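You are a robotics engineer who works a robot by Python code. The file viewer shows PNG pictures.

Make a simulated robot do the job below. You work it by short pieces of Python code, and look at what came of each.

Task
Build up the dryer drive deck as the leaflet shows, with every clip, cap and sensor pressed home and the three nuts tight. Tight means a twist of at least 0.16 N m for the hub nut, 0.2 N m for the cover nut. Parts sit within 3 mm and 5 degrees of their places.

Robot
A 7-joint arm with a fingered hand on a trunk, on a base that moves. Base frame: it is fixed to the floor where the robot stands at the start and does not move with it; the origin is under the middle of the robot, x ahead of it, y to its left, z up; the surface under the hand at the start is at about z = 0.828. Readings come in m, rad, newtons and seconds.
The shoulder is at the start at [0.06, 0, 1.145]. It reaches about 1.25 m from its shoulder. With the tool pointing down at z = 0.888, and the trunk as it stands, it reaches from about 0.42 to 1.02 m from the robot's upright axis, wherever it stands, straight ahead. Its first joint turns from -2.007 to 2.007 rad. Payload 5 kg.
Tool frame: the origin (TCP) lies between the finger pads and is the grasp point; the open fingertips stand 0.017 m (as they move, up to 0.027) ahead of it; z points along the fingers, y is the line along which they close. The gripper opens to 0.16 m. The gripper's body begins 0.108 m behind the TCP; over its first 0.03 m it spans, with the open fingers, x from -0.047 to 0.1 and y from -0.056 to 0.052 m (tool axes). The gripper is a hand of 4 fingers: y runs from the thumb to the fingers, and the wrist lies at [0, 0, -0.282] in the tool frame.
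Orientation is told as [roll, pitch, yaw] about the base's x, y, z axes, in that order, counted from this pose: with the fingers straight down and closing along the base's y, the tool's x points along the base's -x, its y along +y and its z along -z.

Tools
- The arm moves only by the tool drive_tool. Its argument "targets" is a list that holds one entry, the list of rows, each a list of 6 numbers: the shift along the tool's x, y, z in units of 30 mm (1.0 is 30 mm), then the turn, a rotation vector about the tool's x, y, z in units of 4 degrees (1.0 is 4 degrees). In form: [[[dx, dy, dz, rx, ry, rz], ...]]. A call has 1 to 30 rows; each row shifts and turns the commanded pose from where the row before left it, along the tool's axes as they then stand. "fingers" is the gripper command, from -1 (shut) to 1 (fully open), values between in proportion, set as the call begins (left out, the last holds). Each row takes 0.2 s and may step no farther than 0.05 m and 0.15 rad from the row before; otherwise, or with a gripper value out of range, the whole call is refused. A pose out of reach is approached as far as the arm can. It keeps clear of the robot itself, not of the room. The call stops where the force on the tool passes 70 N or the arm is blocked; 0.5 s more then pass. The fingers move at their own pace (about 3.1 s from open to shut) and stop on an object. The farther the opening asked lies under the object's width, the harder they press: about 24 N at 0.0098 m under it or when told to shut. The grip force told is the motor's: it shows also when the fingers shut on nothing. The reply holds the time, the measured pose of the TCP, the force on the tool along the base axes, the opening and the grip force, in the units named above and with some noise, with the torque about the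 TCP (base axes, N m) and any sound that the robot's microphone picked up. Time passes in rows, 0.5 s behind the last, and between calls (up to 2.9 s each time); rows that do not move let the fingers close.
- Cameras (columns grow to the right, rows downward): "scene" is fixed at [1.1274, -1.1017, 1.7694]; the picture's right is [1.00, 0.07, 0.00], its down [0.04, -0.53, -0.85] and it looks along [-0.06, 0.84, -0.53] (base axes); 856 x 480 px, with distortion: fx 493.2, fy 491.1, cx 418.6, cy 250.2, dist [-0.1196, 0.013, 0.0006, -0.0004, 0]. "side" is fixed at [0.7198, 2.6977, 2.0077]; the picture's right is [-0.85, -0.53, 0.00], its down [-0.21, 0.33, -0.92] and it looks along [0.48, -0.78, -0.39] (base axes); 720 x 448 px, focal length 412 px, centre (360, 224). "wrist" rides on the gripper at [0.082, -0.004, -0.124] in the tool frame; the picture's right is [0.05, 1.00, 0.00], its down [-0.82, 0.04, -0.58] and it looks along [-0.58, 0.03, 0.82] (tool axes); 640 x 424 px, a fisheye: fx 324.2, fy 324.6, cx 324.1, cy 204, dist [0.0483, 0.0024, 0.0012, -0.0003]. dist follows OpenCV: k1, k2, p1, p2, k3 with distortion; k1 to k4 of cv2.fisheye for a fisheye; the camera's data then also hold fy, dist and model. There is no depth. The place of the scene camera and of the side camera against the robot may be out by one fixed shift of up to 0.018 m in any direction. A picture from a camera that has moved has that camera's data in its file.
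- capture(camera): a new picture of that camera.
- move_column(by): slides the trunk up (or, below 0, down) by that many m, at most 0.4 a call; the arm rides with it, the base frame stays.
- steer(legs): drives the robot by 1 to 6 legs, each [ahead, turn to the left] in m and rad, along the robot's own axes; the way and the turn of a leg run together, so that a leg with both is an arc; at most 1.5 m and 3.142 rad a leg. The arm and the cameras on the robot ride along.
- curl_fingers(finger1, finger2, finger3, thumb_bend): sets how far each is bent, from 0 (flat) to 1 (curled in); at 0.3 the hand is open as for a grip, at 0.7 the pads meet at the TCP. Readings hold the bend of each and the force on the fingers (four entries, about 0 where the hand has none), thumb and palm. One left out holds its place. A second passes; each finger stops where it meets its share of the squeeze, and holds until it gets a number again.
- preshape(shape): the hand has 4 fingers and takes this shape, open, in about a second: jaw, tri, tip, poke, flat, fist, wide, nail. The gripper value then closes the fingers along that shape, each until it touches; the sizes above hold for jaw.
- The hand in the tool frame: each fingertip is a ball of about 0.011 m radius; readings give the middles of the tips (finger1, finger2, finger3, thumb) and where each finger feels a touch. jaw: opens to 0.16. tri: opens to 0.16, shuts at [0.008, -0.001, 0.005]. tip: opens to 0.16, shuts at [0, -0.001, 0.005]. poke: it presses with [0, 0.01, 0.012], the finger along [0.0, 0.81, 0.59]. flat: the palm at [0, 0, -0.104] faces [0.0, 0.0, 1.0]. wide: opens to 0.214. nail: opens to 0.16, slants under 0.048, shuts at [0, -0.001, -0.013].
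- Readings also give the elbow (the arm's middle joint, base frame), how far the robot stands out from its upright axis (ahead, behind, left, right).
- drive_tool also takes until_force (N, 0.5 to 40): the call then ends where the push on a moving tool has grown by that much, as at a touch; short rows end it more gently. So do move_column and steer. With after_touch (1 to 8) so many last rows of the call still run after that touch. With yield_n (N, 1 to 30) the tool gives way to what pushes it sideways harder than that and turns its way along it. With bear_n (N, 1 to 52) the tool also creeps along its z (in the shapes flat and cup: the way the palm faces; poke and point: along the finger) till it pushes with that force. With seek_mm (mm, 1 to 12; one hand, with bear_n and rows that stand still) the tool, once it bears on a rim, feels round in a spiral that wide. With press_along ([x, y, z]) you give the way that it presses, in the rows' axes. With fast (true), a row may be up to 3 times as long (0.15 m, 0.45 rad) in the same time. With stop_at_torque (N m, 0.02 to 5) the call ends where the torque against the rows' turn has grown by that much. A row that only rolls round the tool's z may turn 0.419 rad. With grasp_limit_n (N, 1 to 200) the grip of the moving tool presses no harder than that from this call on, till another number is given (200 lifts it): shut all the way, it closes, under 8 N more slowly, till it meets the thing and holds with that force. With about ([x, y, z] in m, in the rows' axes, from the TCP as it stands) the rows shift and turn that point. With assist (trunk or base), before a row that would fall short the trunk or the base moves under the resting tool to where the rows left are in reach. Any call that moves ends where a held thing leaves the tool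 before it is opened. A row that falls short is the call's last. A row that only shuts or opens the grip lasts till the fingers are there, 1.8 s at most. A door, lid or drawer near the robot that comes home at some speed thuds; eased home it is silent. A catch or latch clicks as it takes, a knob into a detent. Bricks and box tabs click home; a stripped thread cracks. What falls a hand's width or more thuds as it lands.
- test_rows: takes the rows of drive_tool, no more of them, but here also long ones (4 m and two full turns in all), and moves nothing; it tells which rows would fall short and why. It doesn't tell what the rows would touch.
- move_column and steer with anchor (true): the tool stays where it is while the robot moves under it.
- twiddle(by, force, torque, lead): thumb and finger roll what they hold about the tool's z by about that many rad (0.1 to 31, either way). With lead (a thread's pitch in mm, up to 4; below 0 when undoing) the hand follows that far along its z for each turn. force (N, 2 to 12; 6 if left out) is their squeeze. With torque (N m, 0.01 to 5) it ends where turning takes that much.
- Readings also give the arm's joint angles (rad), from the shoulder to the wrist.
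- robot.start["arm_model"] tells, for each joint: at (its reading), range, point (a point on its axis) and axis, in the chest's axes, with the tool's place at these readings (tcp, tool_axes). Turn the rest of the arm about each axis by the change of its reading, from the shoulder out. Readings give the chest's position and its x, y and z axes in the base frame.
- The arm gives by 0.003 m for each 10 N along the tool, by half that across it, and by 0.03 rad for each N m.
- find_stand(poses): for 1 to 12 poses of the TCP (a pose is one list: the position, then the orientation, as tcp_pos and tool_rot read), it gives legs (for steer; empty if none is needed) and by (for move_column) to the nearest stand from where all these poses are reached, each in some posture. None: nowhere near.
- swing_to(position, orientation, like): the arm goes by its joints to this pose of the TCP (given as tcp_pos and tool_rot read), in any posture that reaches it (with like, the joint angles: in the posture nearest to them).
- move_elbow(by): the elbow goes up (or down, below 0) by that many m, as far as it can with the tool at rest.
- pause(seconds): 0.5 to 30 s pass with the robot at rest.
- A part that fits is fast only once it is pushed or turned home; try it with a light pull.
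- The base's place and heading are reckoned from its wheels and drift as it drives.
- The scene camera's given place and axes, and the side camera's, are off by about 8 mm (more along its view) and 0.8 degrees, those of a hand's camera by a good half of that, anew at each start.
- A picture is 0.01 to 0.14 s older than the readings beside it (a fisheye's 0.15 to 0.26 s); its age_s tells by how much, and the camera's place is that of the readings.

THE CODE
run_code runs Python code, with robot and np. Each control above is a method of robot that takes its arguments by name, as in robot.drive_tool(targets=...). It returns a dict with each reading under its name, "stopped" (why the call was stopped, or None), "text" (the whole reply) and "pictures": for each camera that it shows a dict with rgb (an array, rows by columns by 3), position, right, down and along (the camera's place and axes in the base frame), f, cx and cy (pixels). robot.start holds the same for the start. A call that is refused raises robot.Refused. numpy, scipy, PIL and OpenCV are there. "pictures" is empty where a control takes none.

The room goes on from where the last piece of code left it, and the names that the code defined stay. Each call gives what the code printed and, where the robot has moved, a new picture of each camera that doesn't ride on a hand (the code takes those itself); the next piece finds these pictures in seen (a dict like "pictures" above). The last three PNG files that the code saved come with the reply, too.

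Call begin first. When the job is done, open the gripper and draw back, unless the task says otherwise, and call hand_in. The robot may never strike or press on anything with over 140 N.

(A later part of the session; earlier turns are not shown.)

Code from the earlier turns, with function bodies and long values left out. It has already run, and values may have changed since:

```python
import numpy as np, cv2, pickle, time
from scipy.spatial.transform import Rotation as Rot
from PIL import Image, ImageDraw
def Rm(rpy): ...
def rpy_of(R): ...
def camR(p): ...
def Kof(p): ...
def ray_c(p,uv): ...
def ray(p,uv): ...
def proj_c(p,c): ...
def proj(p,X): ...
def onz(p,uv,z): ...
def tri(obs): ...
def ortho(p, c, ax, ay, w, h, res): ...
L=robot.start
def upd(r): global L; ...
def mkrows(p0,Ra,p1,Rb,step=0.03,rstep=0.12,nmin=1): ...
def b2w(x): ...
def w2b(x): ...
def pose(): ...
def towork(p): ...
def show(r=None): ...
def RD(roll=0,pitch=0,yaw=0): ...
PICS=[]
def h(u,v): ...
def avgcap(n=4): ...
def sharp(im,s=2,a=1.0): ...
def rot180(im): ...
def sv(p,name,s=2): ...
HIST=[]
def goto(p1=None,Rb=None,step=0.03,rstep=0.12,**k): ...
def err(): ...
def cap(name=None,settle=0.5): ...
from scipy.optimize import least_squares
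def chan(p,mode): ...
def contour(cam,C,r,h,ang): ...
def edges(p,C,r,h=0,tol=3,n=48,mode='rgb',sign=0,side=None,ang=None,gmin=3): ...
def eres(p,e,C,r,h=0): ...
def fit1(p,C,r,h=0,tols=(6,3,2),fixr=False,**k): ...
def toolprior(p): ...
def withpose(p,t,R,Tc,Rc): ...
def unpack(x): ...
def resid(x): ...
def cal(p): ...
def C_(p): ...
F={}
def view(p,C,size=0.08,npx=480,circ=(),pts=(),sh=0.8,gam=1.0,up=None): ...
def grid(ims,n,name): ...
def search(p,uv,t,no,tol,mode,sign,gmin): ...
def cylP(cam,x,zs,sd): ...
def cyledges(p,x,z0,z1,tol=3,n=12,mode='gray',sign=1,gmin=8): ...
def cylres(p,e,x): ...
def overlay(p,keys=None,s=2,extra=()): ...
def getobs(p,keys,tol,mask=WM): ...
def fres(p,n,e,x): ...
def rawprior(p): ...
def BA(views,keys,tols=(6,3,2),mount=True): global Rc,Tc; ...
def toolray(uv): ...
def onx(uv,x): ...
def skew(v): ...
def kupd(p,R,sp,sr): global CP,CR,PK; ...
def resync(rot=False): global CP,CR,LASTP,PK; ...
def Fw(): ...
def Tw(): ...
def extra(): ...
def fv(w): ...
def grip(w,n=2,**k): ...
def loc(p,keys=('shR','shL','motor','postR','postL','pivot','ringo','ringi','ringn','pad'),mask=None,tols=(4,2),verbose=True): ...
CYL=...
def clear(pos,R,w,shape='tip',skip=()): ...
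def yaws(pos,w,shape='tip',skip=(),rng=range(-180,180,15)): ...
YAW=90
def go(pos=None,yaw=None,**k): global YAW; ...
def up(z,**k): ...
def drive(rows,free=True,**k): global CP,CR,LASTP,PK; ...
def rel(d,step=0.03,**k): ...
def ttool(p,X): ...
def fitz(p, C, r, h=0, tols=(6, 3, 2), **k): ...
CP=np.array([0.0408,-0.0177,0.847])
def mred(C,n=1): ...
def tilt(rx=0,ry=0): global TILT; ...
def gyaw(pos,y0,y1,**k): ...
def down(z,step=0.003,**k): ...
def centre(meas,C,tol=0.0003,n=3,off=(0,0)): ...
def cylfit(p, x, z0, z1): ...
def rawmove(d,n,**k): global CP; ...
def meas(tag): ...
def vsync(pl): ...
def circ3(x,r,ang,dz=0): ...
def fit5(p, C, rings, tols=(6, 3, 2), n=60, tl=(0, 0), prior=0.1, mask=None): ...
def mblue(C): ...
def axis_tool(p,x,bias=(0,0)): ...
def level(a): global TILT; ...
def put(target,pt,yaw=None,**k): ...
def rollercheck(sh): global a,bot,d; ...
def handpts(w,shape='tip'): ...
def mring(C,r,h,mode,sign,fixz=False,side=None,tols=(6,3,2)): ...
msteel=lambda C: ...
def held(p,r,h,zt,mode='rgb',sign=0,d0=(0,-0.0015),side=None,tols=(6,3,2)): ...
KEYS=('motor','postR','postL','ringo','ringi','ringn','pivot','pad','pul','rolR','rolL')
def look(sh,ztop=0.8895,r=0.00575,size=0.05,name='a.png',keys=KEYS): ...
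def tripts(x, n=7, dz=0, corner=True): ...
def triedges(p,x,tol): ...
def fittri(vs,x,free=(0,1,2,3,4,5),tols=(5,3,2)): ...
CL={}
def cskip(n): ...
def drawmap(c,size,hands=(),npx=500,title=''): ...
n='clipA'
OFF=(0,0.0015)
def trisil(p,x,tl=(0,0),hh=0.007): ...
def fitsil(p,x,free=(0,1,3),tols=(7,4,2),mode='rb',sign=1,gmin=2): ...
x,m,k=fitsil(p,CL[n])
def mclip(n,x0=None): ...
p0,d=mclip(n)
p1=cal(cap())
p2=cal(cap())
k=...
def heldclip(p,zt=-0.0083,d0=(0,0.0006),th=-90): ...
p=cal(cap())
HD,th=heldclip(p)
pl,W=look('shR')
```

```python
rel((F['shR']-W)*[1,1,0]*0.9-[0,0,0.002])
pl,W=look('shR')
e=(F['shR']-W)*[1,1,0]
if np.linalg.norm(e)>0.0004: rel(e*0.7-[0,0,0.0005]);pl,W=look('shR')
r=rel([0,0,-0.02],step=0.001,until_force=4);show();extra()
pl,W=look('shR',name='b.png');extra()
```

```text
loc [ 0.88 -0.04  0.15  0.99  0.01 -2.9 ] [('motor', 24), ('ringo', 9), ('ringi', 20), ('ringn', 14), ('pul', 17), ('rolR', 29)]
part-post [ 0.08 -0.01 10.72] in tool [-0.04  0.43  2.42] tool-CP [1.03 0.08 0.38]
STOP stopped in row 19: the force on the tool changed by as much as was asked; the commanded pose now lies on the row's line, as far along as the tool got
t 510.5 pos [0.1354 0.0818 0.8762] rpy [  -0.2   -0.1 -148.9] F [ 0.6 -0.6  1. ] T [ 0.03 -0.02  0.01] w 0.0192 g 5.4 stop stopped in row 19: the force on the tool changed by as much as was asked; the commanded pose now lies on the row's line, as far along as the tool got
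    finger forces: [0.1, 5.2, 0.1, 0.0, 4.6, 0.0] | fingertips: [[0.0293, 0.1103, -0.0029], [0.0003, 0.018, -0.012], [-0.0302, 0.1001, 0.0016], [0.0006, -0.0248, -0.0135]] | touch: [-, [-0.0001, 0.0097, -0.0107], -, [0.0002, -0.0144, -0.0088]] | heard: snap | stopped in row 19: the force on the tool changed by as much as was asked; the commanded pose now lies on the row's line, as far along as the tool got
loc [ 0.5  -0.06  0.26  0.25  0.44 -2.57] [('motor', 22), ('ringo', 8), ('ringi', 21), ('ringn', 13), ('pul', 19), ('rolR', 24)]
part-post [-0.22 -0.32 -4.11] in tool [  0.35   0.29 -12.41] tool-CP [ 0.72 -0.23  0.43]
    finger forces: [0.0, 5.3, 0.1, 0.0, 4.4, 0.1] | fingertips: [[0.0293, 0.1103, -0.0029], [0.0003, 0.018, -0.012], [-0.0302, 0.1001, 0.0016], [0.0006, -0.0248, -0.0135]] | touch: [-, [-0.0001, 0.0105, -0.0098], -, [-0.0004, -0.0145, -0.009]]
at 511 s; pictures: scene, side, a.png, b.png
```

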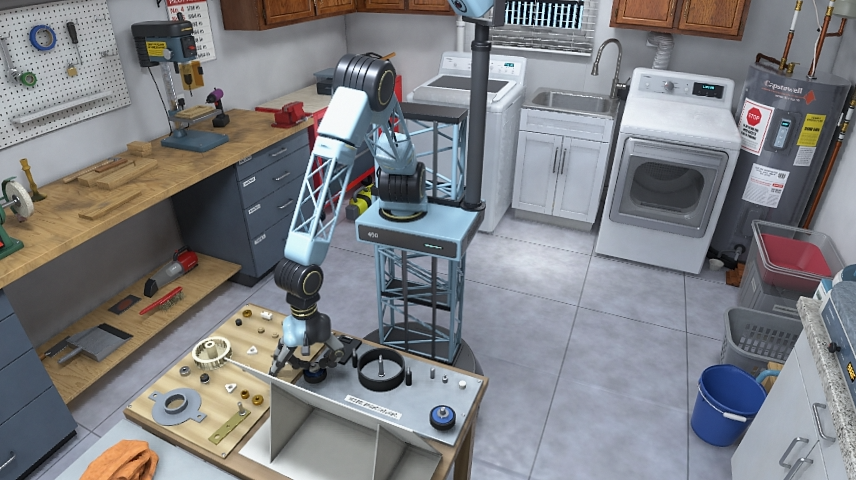

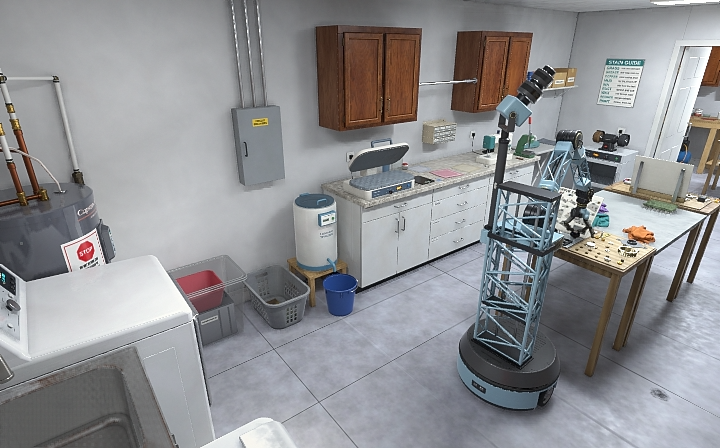

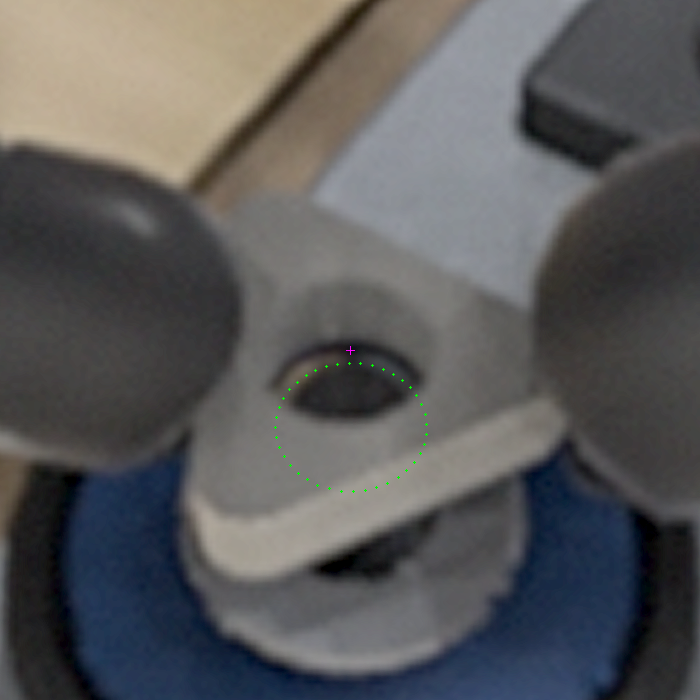

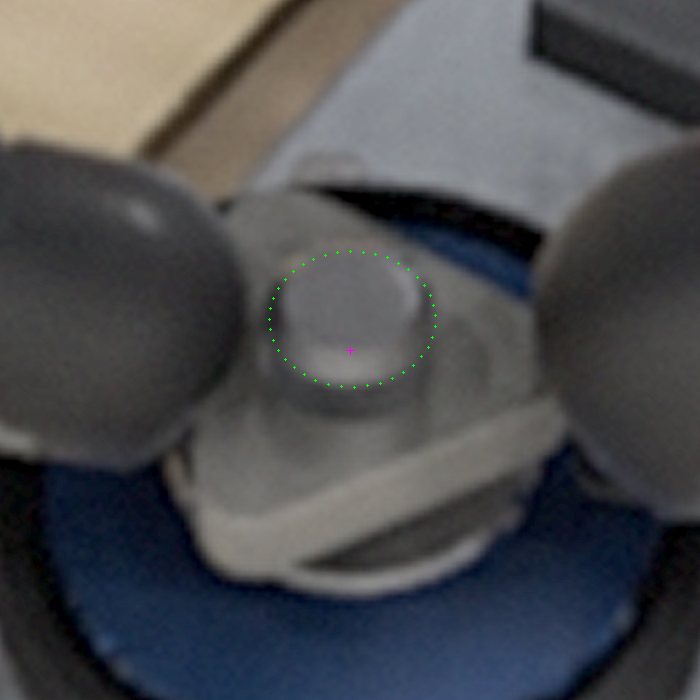

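```python
def cliptop(sh,pl,z0=0.884,th=1.07):
    x,m,k=fitsil(pl,[*F[sh][:2],z0,np.radians(th),0.0103,0.0047],free=(2,3),mode='gray',sign=0,gmin=2,tols=(4,2));return x,m,k
for i in range(3):
    rel([0,0,-0.001],free=False);upd(robot.pause(seconds=0.5));print(Fw().round(1),CP[2]);extra()
pl,W=look('shR',name='a.png')
rel([0,0,0.003],free=False);upd(robot.pause(seconds=0.5));print(Fw().round(1),CP[2])
for i in range(2):
    rel([0,0,0.001],free=False);upd(robot.pause(seconds=0.5));print(Fw().round(1),CP[2]);extra()
pl,W=look('shR',name='b.png')
```

```text
[ 0.6 -0.1  4.8] 0.8752
    finger forces: [0.1, 5.9, 0.1, 0.1, 5.8, 0.0] | fingertips: [[0.0293, 0.1103, -0.0029], [0.0003, 0.018, -0.012], [-0.0302, 0.1001, 0.0016], [0.0, -0.0248, -0.0143]] | touch: [-, [-0.0005, 0.0103, -0.009], -, [-0.0003, -0.0143, -0.0102]]
[ 0.2 -0.8  6.1] 0.8742
    finger forces: [0.0, 6.1, 0.0, 0.0, 6.3, 0.0] | fingertips: [[0.0293, 0.1103, -0.0029], [0.0003, 0.018, -0.012], [-0.0302, 0.1001, 0.0016], [0.0, -0.0248, -0.0143]] | touch: [-, [0.0, 0.0105, -0.0104], -, [0.0002, -0.015, -0.0097]]
[ 0.1 -0.4  7.5] 0.8732
    finger forces: [0.0, 6.9, 0.0, 0.1, 7.4, 0.1] | fingertips: [[0.0293, 0.1103, -0.0029], [-0.0001, 0.0181, -0.0137], [-0.0302, 0.1001, 0.0016], [0.0007, -0.0247, -0.0148]] | touch: [-, [0.0005, 0.0101, -0.0111], -, [-0.0001, -0.014, -0.0113]]
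loc [ 0.52 -0.17  1.2   1.03  0.22 -2.99] [('motor', 20), ('ringo', 10), ('ringi', 21), ('ringn', 12), ('pul', 19), ('rolR', 25)]
part-post [-0.34 -0.46 -5.64] in tool [  0.54   0.22 -13.94] tool-CP [ 0.6  -0.35  1.91]
[1.8 0.4 2.7] 0.8762
[1.  0.1 1.9] 0.8772
    finger forces: [0.0, 4.1, 0.1, 0.0, 3.9, 0.0] | fingertips: [[0.0293, 0.1103, -0.0029], [0.0, 0.0181, -0.0119], [-0.0302, 0.1001, 0.0016], [0.0003, -0.0244, -0.0143]] | touch: [-, [-0.0002, 0.0099, -0.0094], -, [0.0002, -0.0154, -0.009]]
[-0.4  0.2  0.1] 0.8782
    finger forces: [0.0, 4.0, 0.0, 0.0, 4.4, 0.1] | fingertips: [[0.0293, 0.1103, -0.0029], [0.0, 0.0181, -0.0119], [-0.0302, 0.1001, 0.0016], [0.0003, -0.0244, -0.0143]] | touch: [-, [-0.0001, 0.0099, -0.0087], -, [0.0007, -0.0149, -0.0078]]
loc [ 0.78 -0.13  0.15  1.01  0.27 -2.98] [('motor', 22), ('ringo', 9), ('ringi', 20), ('ringn', 13), ('pul', 19), ('rolR', 23)]
part-post [-0.05 -0.57 -2.91] in tool [  0.34  -0.02 -11.21] tool-CP [ 0.9  -0.47 -0.36]
at 518 s; pictures: scene, side, a.png, b.png
```

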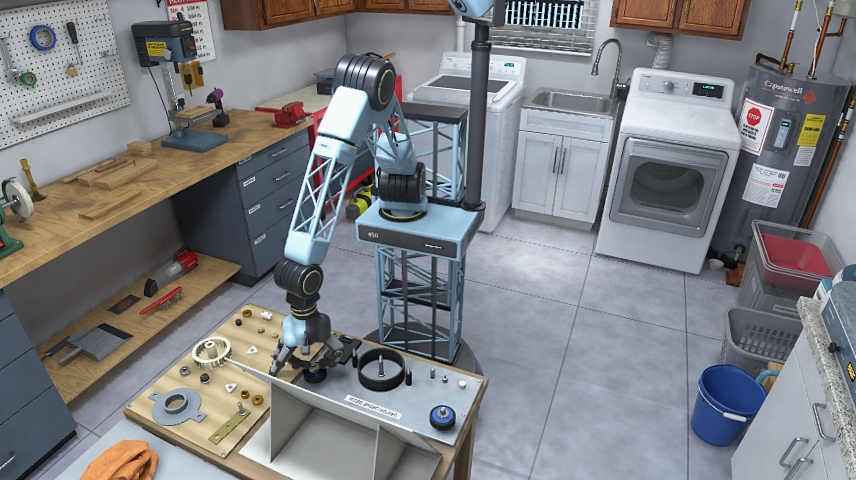

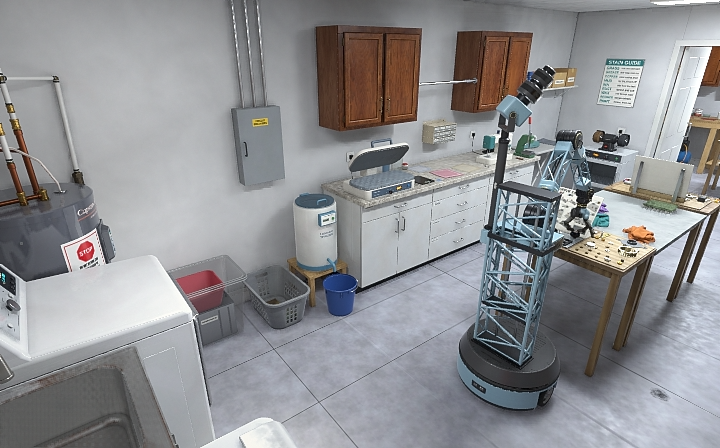

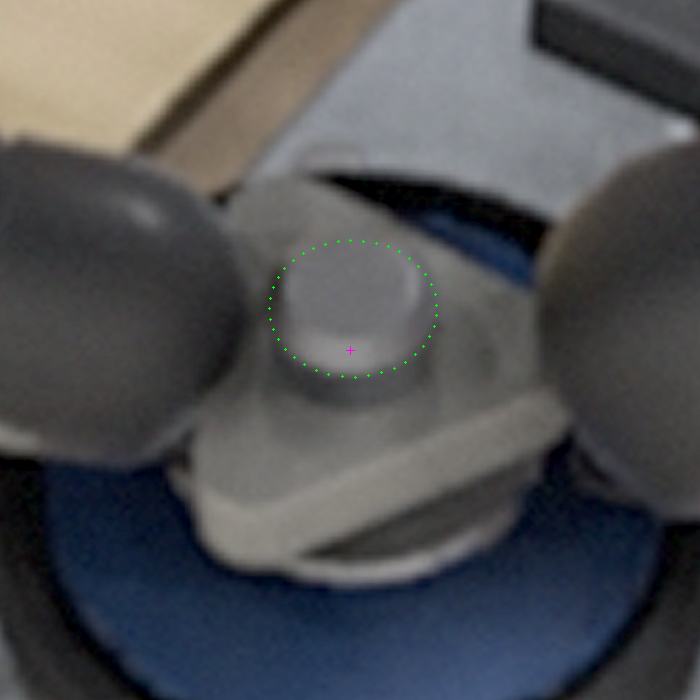

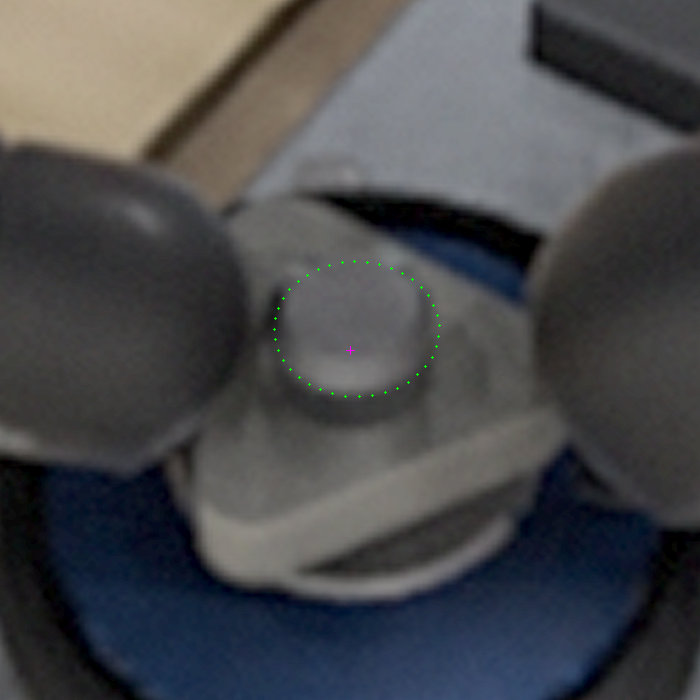

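```python
for i in range(3):
    rel([0,0,0.001],free=False);upd(robot.pause(seconds=0.5));print(Fw().round(1),CP[2])
grip(0.036,4);up(0.93,step=0.02)
p=loc(cal(cap()),keys=KEYS);vsync(p);i0=view(p,[*F['shR'][:2],0.88],0.07,600,gam=0.7)
x,m,k=fitsil(p,[*F['shR'][:2],0.885,np.radians(1),0.0103,0.0047],free=(2,3),mode='red',sign=0,tols=(3,2));print(x,np.degrees(x[3]),m,k)
go([0.1,0.05,0.97],0);goto([0.135,0.125,0.925],RD(0,-42,0));p=loc(cal(avgcap()),keys=KEYS)
grid([i0,view(p,[*F['shR'][:2],0.872],0.07,600,gam=0.7)],2,'a.png')
goto([0.1,0.08,0.96],RD(0,0,0))
```

```text
[1.3 1.2 0.3] 0.8792
[0.7 0.  0.2] 0.8802
[-0.1 -0.3 -0.9] 0.8812
loc [ 0.83 -0.14  0.44  0.33  0.55 -1.85] [('motor', 24), ('ringo', 27), ('ringi', 24), ('ringn', 16), ('pul', 17), ('rolR', 48)]
[0.1368 0.0812 0.8868 0.0247 0.0103 0.0047] 1.4178558420409317 0.5541249489402442 16
loc [-0.5  -0.81 -0.41 -1.02  0.33  0.15] [('ringo', 14), ('pul', 17), ('rolR', 39)]
at 534 s; pictures: scene, side, a.png
```

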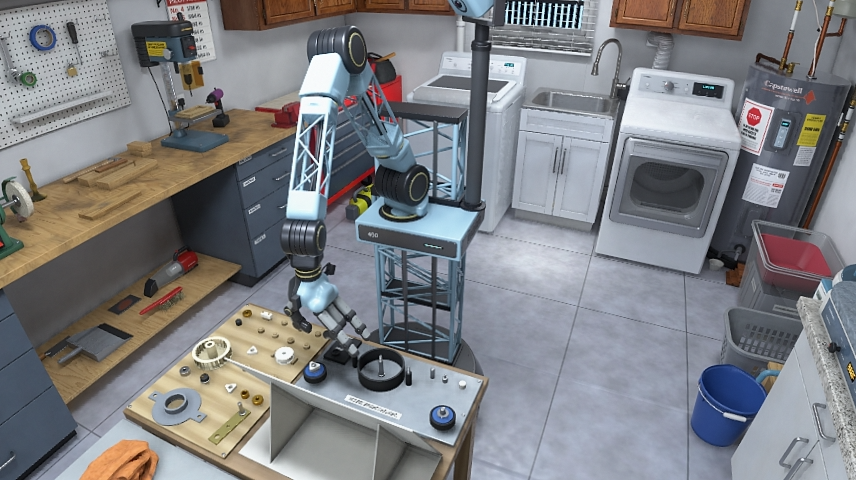

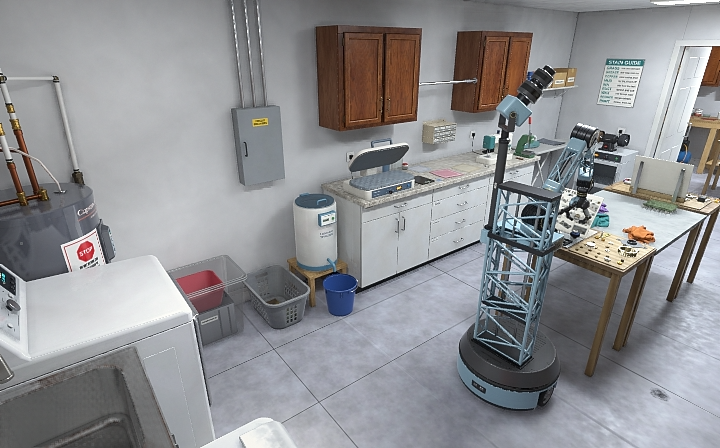

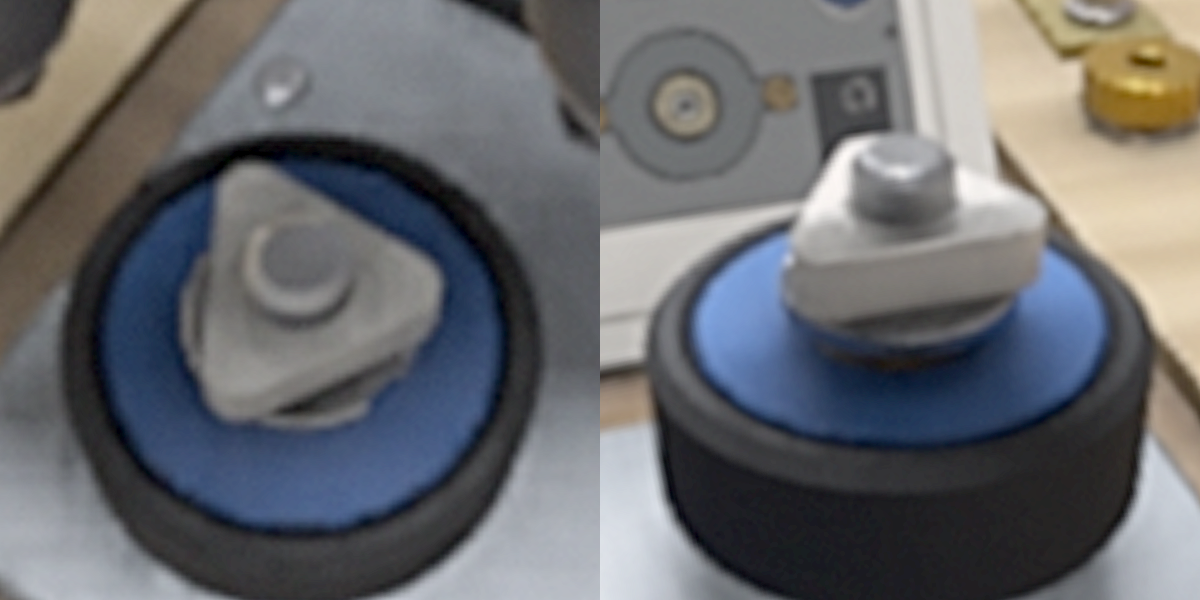

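```python
pv=p
P0_,N0=tripts([*F['shR'][:2],0.8852,np.radians(1),0.0103,0.0047])
grid([view(pv,[*F['shR'][:2],0.878],0.045,700,gam=0.7,pts=np.vstack([P0_,P0_-[0,0,0.007]]),circ=[[*F['shR'][:2],0.8755,0.014],[*F['shR'][:2],0.8905,0.0047]]),view(pv,[*F['shR'][:2],0.878],0.045,700,gam=0.7)],2,'a.png')
v=[q for q in PICS if abs(q['CP'][2]-0.92)<0.003 and abs(q['CP'][1]-0.081)<0.005] if False else None
```

```text
at 534 s; pictures: a.png
```

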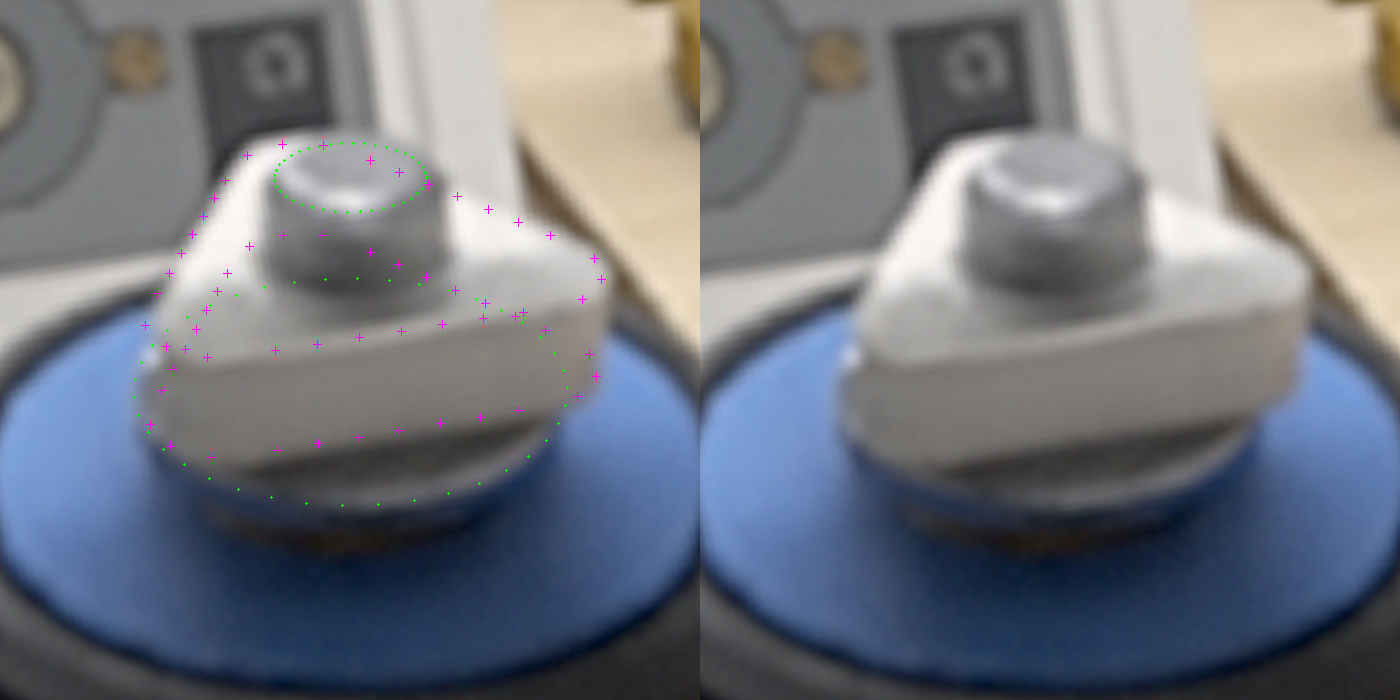

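```python
YAW=0;go([*F['shR'][:2],0.95],-148.9);grip(0.0135,6,grasp_limit_n=200)
put([*F['shR'][:2],0.897],np.array([0,-0.001,0]))
HD=np.array([0,-0.001,0]);pl,W=look('shR');rel((F['shR']-W)*[1,1,0])
down(0.875,0.001,until_force=4);show();extra()
for i in range(6):
    rel([0,0,-0.0015],free=False);upd(robot.pause(seconds=0.5));print(Fw().round(1),CP[2],pose()[0][2],L['width'],[l for l in L['text'].split('\n') if 'heard' in l],HIST[-1][5])
    if Fw()[2]>18: break
extra()
pl,W=look('shR',name='a.png')
up(0.93,step=0.01);grip(0.036,2)
p=loc(cal(cap()),keys=KEYS);vsync(p)
grid([i0,view(p,[*F['shR'][:2],0.88],0.07,600,gam=0.7)],2,'b.png')
```

```text
loc [ 0.16 -0.68 -0.47  0.55 -0.08 -1.09] [('motor', 24), ('ringo', 11), ('ringi', 20), ('ringn', 14), ('pul', 16), ('rolR', 34)]
part-post [-0.05 -1.84  8.06] in tool [ 0.98 -2.56  8.06] tool-CP [-0.04 -1.13 -0.51]
STOP stopped in row 15: the force on the tool changed by as much as was asked; the commanded pose now lies on the row's line, as far along as the tool got
t 547.0 pos [0.1382 0.0823 0.8832] rpy [   0.1    0.1 -148.8] F [-0.6 -0.5  1.1] T [ 0.02  0.04 -0.02] w 0.014 g 0.0 stop stopped in row 15: the force on the tool changed by as much as was asked; the commanded pose now lies on the row's line, as far along as the tool got
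    finger forces: [0.1, 0.9, 0.0, 0.0, 0.1, 0.0] | fingertips: [[0.03, 0.1228, -0.0129], [0.0006, 0.0171, -0.012], [-0.0299, 0.1227, -0.0137], [0.0008, -0.0191, -0.0139]] | touch: [-, [-0.002, 0.0103, -0.0027], -, -] | stopped in row 15: the force on the tool changed by as much as was asked; the commanded pose now lies on the row's line, as far along as the tool got
[-0.1 -0.3  2.8] 0.8817 0.8831 0.014 [] None
[-0.8  0.1  5.8] 0.8802000000000001 0.8831 0.014 [] None
[-1. -1. 10.] 0.8787000000000001 0.8831 0.0139 [] None
[-3.1  1.7 15.4] 0.8772000000000002 0.8832 0.0148 [] None
[-2.9  0.1 18.4] 0.8757000000000003 0.883 0.0137 [] None
    finger forces: [0.0, 9.0, 0.0, 0.1, 9.0, 0.1] | fingertips: [[0.03, 0.1228, -0.0129], [0.0006, 0.0171, -0.012], [-0.0299, 0.1227, -0.0137], [0.0007, -0.0186, -0.0139]] | touch: [-, [-0.0016, 0.0103, -0.0017], -, [-0.0031, -0.0087, -0.002]]
loc [-0.07  0.54  2.96  2.47  0.26 -2.52] [('motor', 22), ('ringo', 8), ('ringi', 20), ('ringn', 13), ('pul', 18), ('rolR', 27)]
part-post [ 0.31  1.8  -5.24] in tool [-1.18  0.38 -5.25] tool-CP [0.32 0.96 8.1 ]
loc [ 0.48 -0.04 -0.33  1.17 -0.06 -0.55] [('motor', 24), ('ringo', 27), ('ringi', 23), ('ringn', 16), ('pul', 16), ('rolR', 48)]
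at 556 s; pictures: scene, side, a.png, b.png
```

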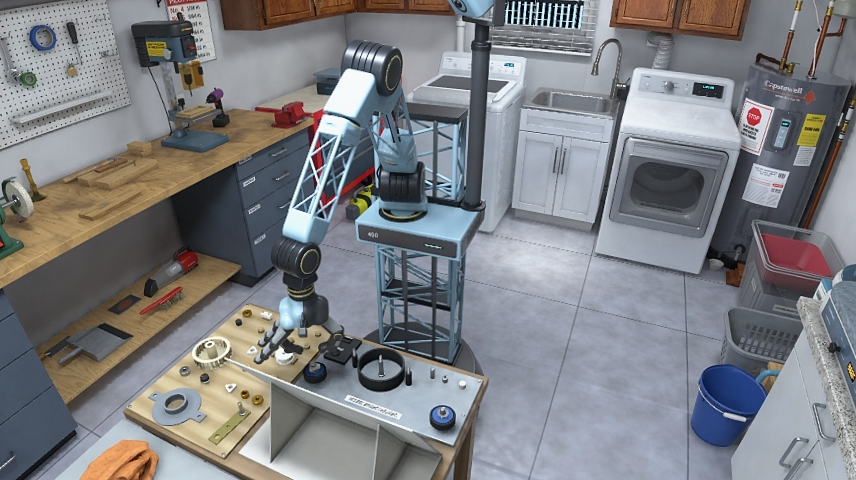

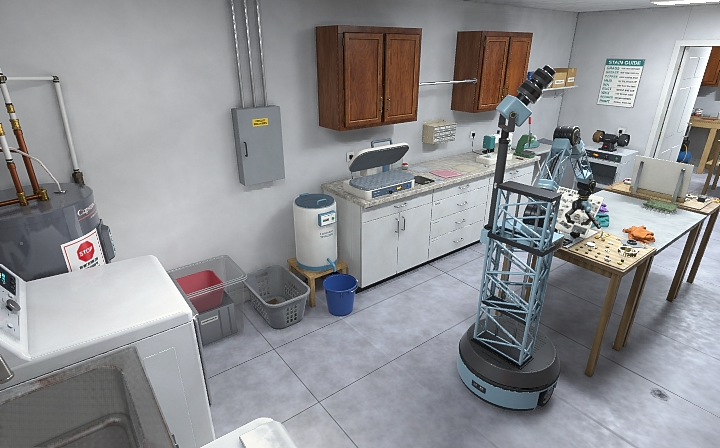

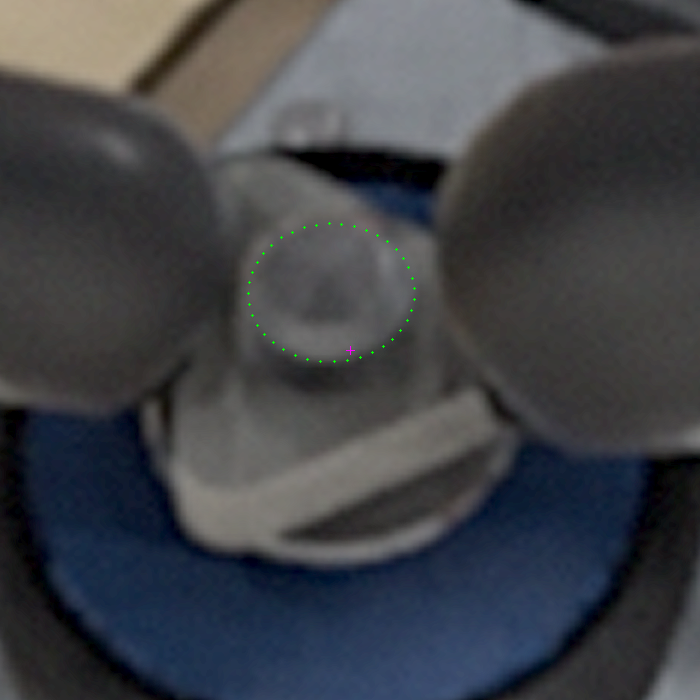

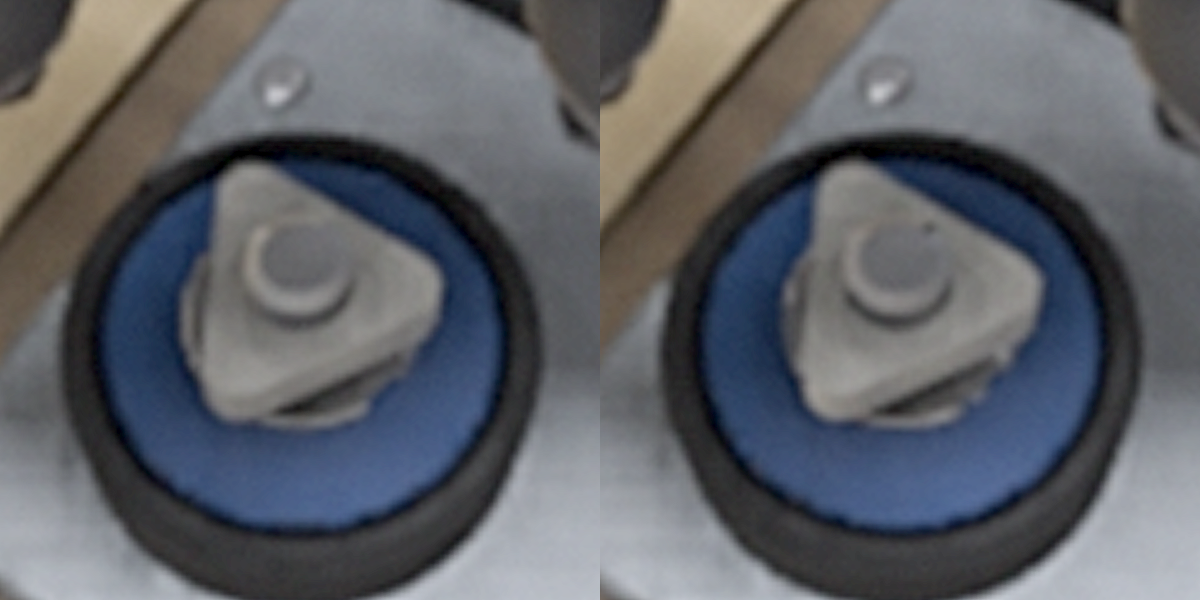

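```python
def pickclip(n,yaw,OFF):
    global p,d
    put(F[n]+[0,0,0.11],np.array([*OFF,-0.008]),yaw);put(F[n]+[0,0,0.025],np.array([*OFF,-0.008]))
    p,d=mclip(n);CL[n]=p['fit'];assert abs(p['dth'])<8
    go(None,YAW+p['dth'])
    p,d=centre(lambda C:mclip(n),None,tol=0.0005,off=OFF,n=2)
    r=down(0.8315,0.003,until_force=2.5)
    if r['stopped']: show();extra();return
    p,d=centre(lambda C:mclip(n),None,tol=0.0004,off=OFF,n=4)
    down(0.822,0.001,until_force=3);show();extra()
    p,d=mclip(n);extra();sv(p,'a.png')
up(0.96);go([0.13,-0.08,0.97],-40)
pickclip('clipC',64.6,(0,-0.0048))
```

```text
clip in tool [-0.1  -4.19 16.01] dth -0.2 world [ 0.2571 -0.1011  0.8354] 0.21 30
clip in tool [-0.05 -3.98 16.67] dth -0.3 world [ 0.2574 -0.1013  0.8354] 0.17 30
clip in tool [-0.84 -4.57 17.58] dth -0.3 world [ 0.2572 -0.1011  0.8354] 0.16 30
STOP stopped in row 8: the force on the tool changed by as much as was asked; the commanded pose now lies on the row's line, as far along as the tool got
t 569.2 pos [ 0.2514 -0.0993  0.8346] rpy [ 0.7  0.2 64.6] F [0.5 0.1 3.4] T [0.11 0.45 0.05] w 0.0353 g 0.0 stop stopped in row 8: the force on the tool changed by as much as was asked; the commanded pose now lies on the row's line, as far along as the tool got
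    finger forces: [3.3, 0.0, 0.1, 0.0, 0.0, 0.0] | fingertips: [[0.0298, 0.1208, -0.0118], [-0.0005, 0.0289, -0.0113], [-0.0299, 0.1227, -0.0137], [0.0001, -0.0309, -0.0143]] | touch: [[0.0246, 0.1332, -0.0107], -, -, -] | stopped in row 8: the force on the tool changed by as much as was asked; the commanded pose now lies on the row's line, as far along as the tool got
at 569 s; pictures: scene, side
```

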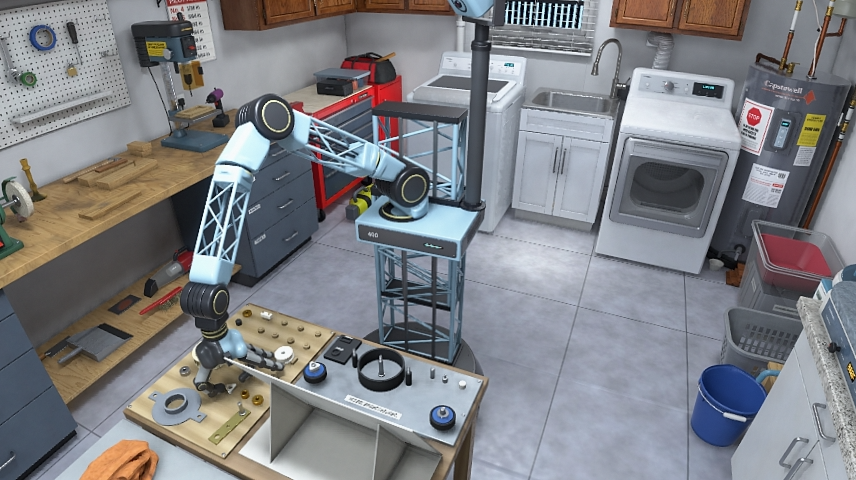

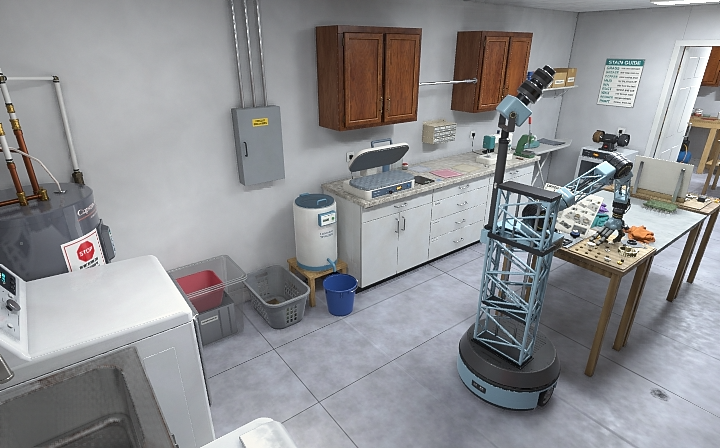

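```python
rel([0,0,0.012],step=0.004)
n='clipC';OFF=(0,-0.0003)
p,d=centre(lambda C:mclip(n),None,tol=0.0005,off=OFF,n=2)
_hp2=handpts
def handpts(w,shape='tip'):
    H=_hp2(w,shape)
    if shape in('tip','nail'): H=np.vstack([H,[0.03,0.132,-0.011,0.005],[-0.03,0.132,-0.011,0.005]])
    return H
r=down(0.8315,0.002,until_force=2);show();extra()
if not r['stopped']:
    p,d=centre(lambda C:mclip(n),None,tol=0.0004,off=OFF,n=3)
    down(0.822,0.001,until_force=3);show();extra()
p,d=mclip(n);extra();sv(p,'a.png')
```

```text
clip in tool [-0.88 -5.52 10.89] dth 0.1 world [ 0.2585 -0.1008  0.8354] 0.18 30
clip in tool [ 0.12  0.38 10.68] dth 0.3 world [ 0.2574 -0.1009  0.8354] 0.21 30
t 575.1 pos [ 0.2563 -0.1004  0.83  ] rpy [-0.1  0.2 64. ] F [ 0.5 -0.3  0. ] T [ 0.02  0.04 -0.04] w 0.0353 g 0.0 stop None
    finger forces: [0.1, 0.1, 0.1, 0.0, 0.1, 0.1] | fingertips: [[0.0305, 0.1248, -0.0147], [-0.0005, 0.0289, -0.0113], [-0.0299, 0.1227, -0.0137], [0.0001, -0.0309, -0.0143]]
clip in tool [ 0.08 -0.66 -4.8 ] dth 0.2 world [ 0.2573 -0.1009  0.8354] 0.18 30
STOP stopped in row 8: the force on the tool changed by as much as was asked; the commanded pose now lies on the row's line, as far along as the tool got
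t 577.7 pos [ 0.2564 -0.1007  0.8273] rpy [-0.1  0.1 64. ] F [-0.8 -0.3  1.2] T [-0.    0.04 -0.01] w 0.0357 g 0.2 stop stopped in row 8: the force on the tool changed by as much as was asked; the commanded pose now lies on the row's line, as far along as the tool got
    finger forces: [0.0, 0.9, 0.0, 0.1, 0.3, 0.1] | fingertips: [[0.0305, 0.1248, -0.0147], [0.0003, 0.0292, -0.0125], [-0.0299, 0.1227, -0.0137], [0.0008, -0.0291, -0.0144]] | touch: [-, [-0.0021, 0.0219, -0.0011], -, -] | stopped in row 8: the force on the tool changed by as much as was asked; the commanded pose now lies on the row's line, as far along as the tool got
clip in tool [ 0.28 -1.22 -8.32] dth 0.3 world [ 0.2577 -0.1011  0.8354] 0.18 30
    finger forces: [0.0, 0.9, 0.0, 0.1, 0.3, 0.0] | fingertips: [[0.0305, 0.1248, -0.0147], [0.0003, 0.0292, -0.0125], [-0.0299, 0.1227, -0.0137], [0.0008, -0.0291, -0.0144]] | touch: [-, [-0.0017, 0.0228, -0.0017], -, -]
at 578 s; pictures: scene, side, a.png
```

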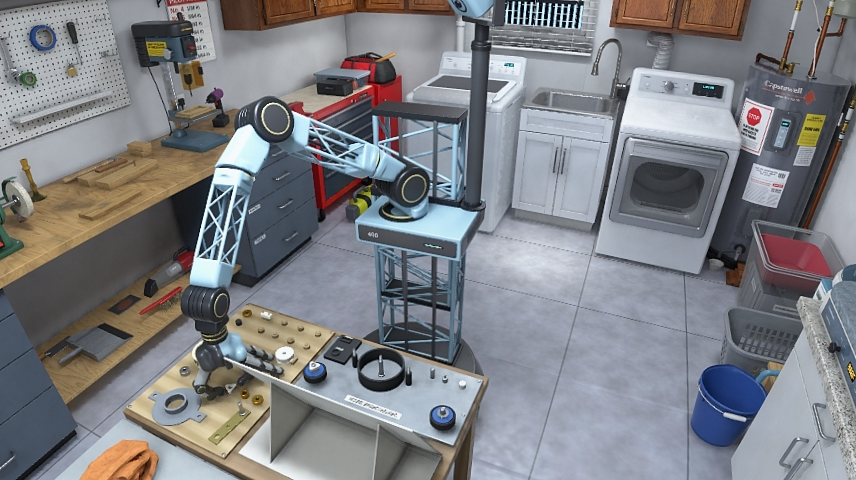

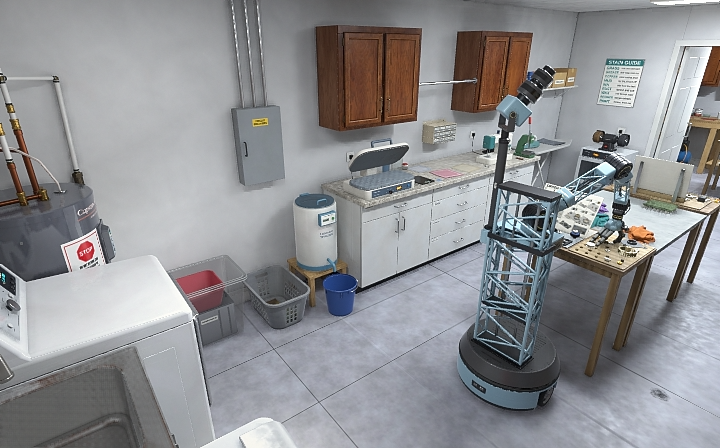

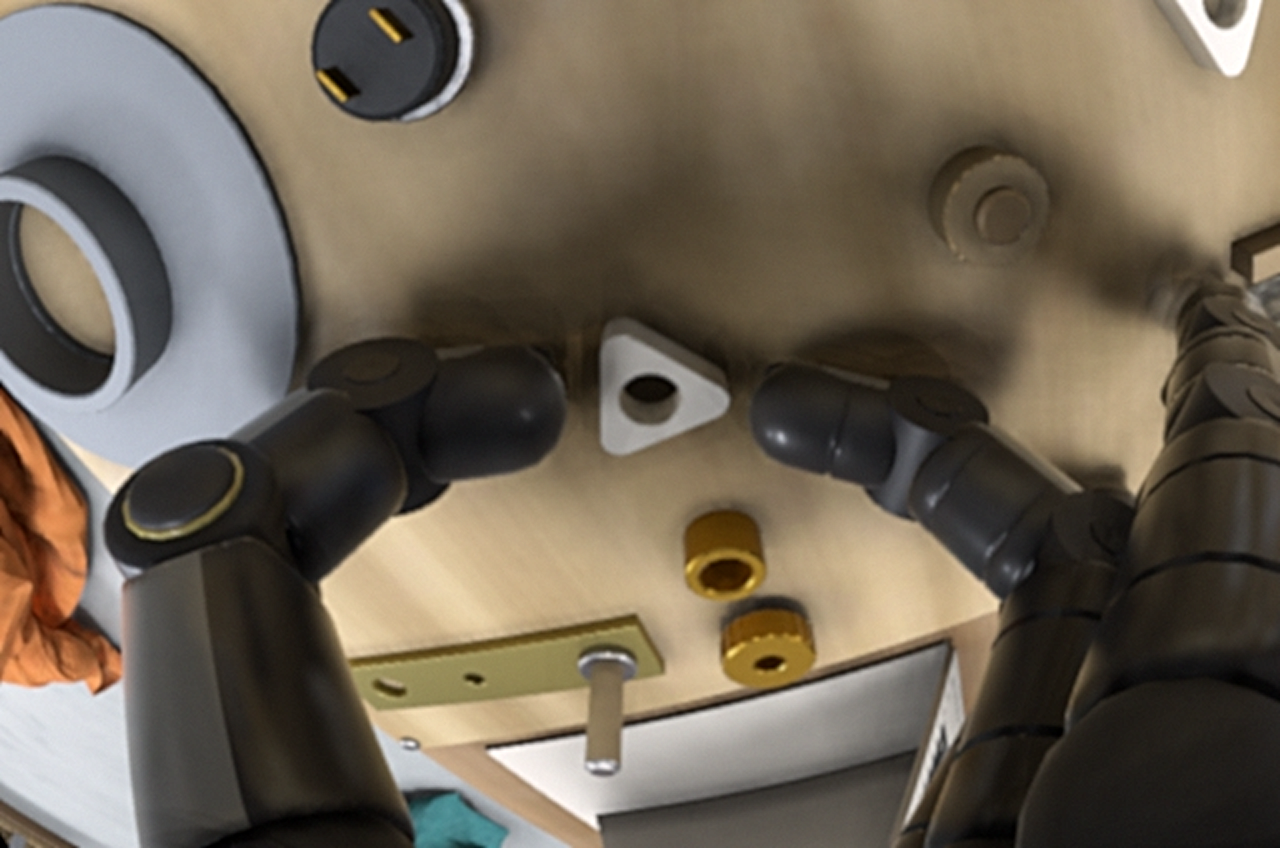

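```python
rel([0,0,-0.0007],free=False)
r=drive([[0]*6]*8,fingers=-1,grasp_limit_n=3,free=False);show();extra()
p0,d=mclip(n)
rel([0,0,0.016],step=0.004,free=False);show();extra()
drive([[0]*6]*3,fingers=-1,grasp_limit_n=5)
p1=cal(cap());upd(robot.pause(seconds=2));extra();p2=cal(cap())
HD,th=heldclip(p2,d0=(0,-0.005),th=90)
grid([view(q,q['t']+q['Rt']@[0,0,-0.008],0.05,500,gam=0.7) for q in(p0,p1,p2)],3,'b.png')
```

```text
t 580.6 pos [ 0.2547 -0.0993  0.8279] rpy [ 0.7  0.2 64.2] F [-3.3  1.7  4.5] T [0.17 0.42 0.11] w 0.0207 g 3.1 stop None
    finger forces: [2.8, 2.4, 3.0, 0.0, 2.1, 0.1] | fingertips: [[0.0293, 0.1158, -0.0089], [-0.0001, 0.0185, -0.0121], [-0.0303, 0.1196, -0.0102], [0.0002, -0.0252, -0.0146]] | touch: [[0.0299, 0.1161, 0.0017], [-0.0003, 0.0105, -0.0085], [-0.0313, 0.1098, -0.0076], [0.0013, -0.0152, -0.0092]]
clip in tool [ 0.61 -4.35 -8.48] dth -0.8 world [ 0.2599 -0.1028  0.8354] 0.12 23
t 582.5 pos [ 0.2566 -0.1006  0.8432] rpy [ 0.1  0.2 64.1] F [-0.9  0.6  0.5] T [ 0.   -0.01  0.03] w 0.0202 g 3.3 stop None
    finger forces: [0.1, 2.7, 0.4, 0.0, 2.5, 0.0] | fingertips: [[0.0301, 0.1135, -0.0051], [-0.0001, 0.0185, -0.0121], [-0.0301, 0.1115, -0.0045], [0.0002, -0.0252, -0.0146]] | touch: [-, [0.0005, 0.011, -0.0087], [-0.0328, 0.1061, 0.0032], [0.0012, -0.015, -0.009]]
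    finger forces: [0.0, 0.0, 3.4, 0.0, 0.1, 0.1] | fingertips: [[0.0297, 0.0991, 0.0015], [-0.0001, 0.0069, -0.013], [-0.0302, 0.1071, -0.0023], [-0.0002, -0.0129, -0.0151]] | touch: [-, -, [-0.0331, 0.1043, 0.005], -]
held clip [-26.73  42.09  -8.04] th 81.0 0.25 6
at 587 s; pictures: scene, side, b.png
```

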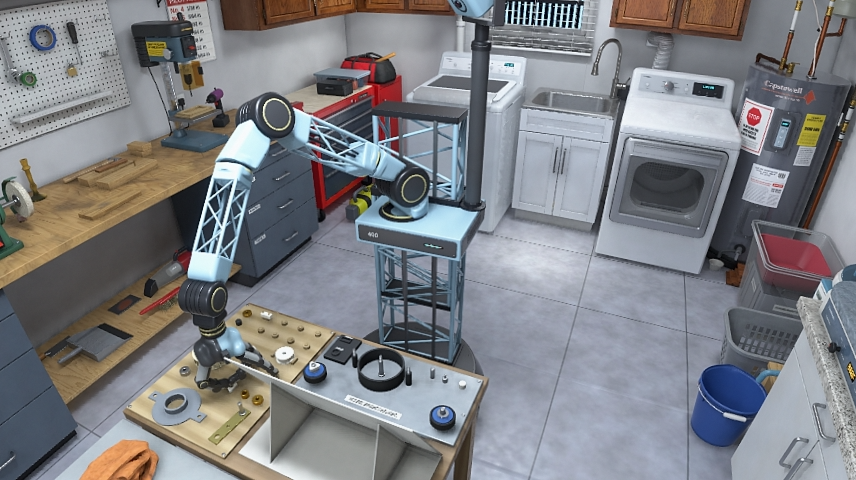

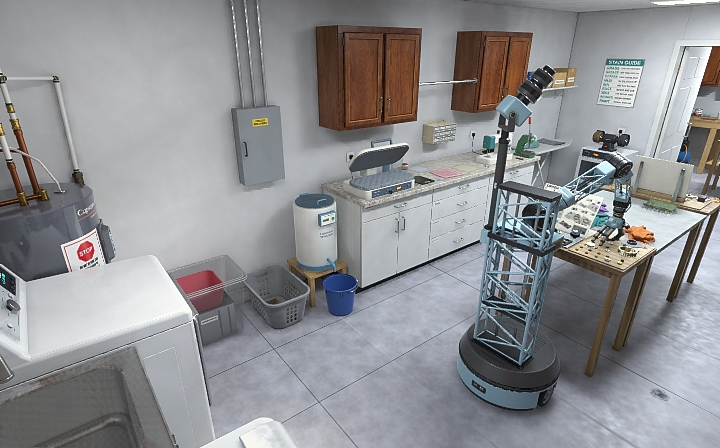

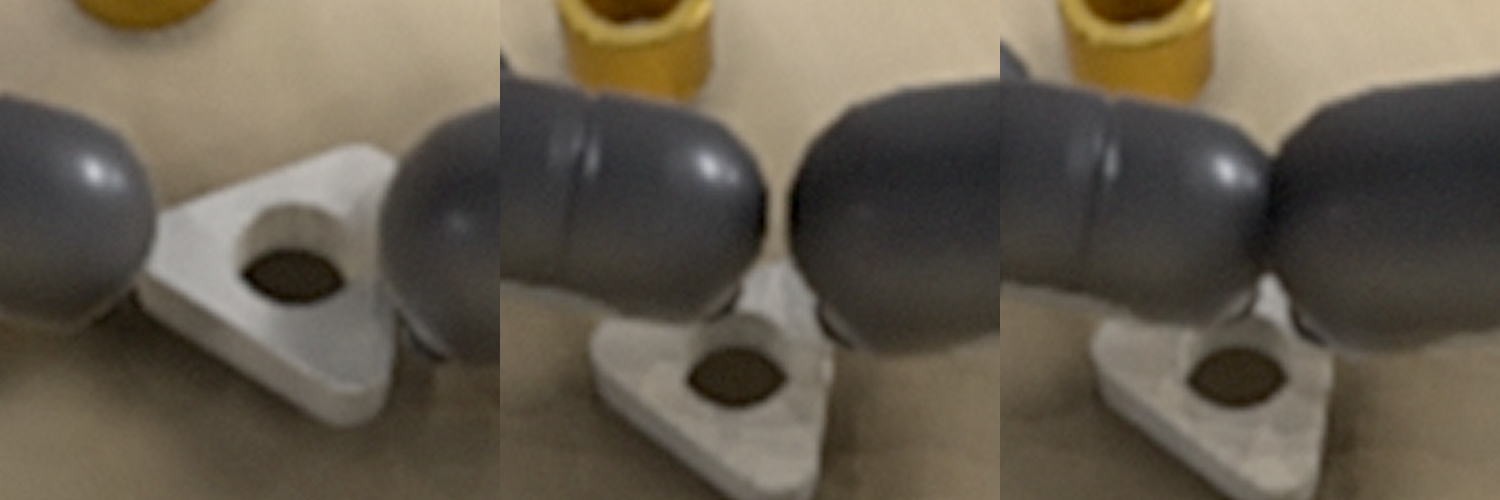

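```python
grip(0.036,5)
p=cal(cap())
best=min((fitsil(p,[0.2585+dx,-0.1005+dy,0.8354,CL[n][3]+dt,0.0103,0.0047],mode='blue',sign=-1,gmin=4) for dx in(-.003,0,.003) for dy in(-.003,0,.003) for dt in(-.15,0,.15)),key=lambda r:r[1]+0.05*(30-r[2]))
CL[n]=best[0];print(best,np.degrees(best[0][3]))
p,d=mclip(n)
Image.fromarray(view(p,CL[n][:3],0.05,500,gam=0.7,pts=tripts(p['fit'])[0])).save('b.png')
y=YAW+p['dth'];yaws(np.r_[CL[n][:2],0.8275]-RD(0,0,y)@[0,-0.001,0],0.036,'nail',skip=cskip(n)+['peg7'],rng=[y])
```

```text
(array([ 0.253 , -0.1025,  0.8354, -1.5762,  0.0103,  0.0047]), np.float64(0.09757573995569076), 30) -90.31046517877344
clip in tool [3.5  2.27 7.51] dth -4.3 world [ 0.253  -0.1025  0.8354] 0.08 30
60.01947895393957:-4(pul)
at 590 s; pictures: scene, side, b.png
```

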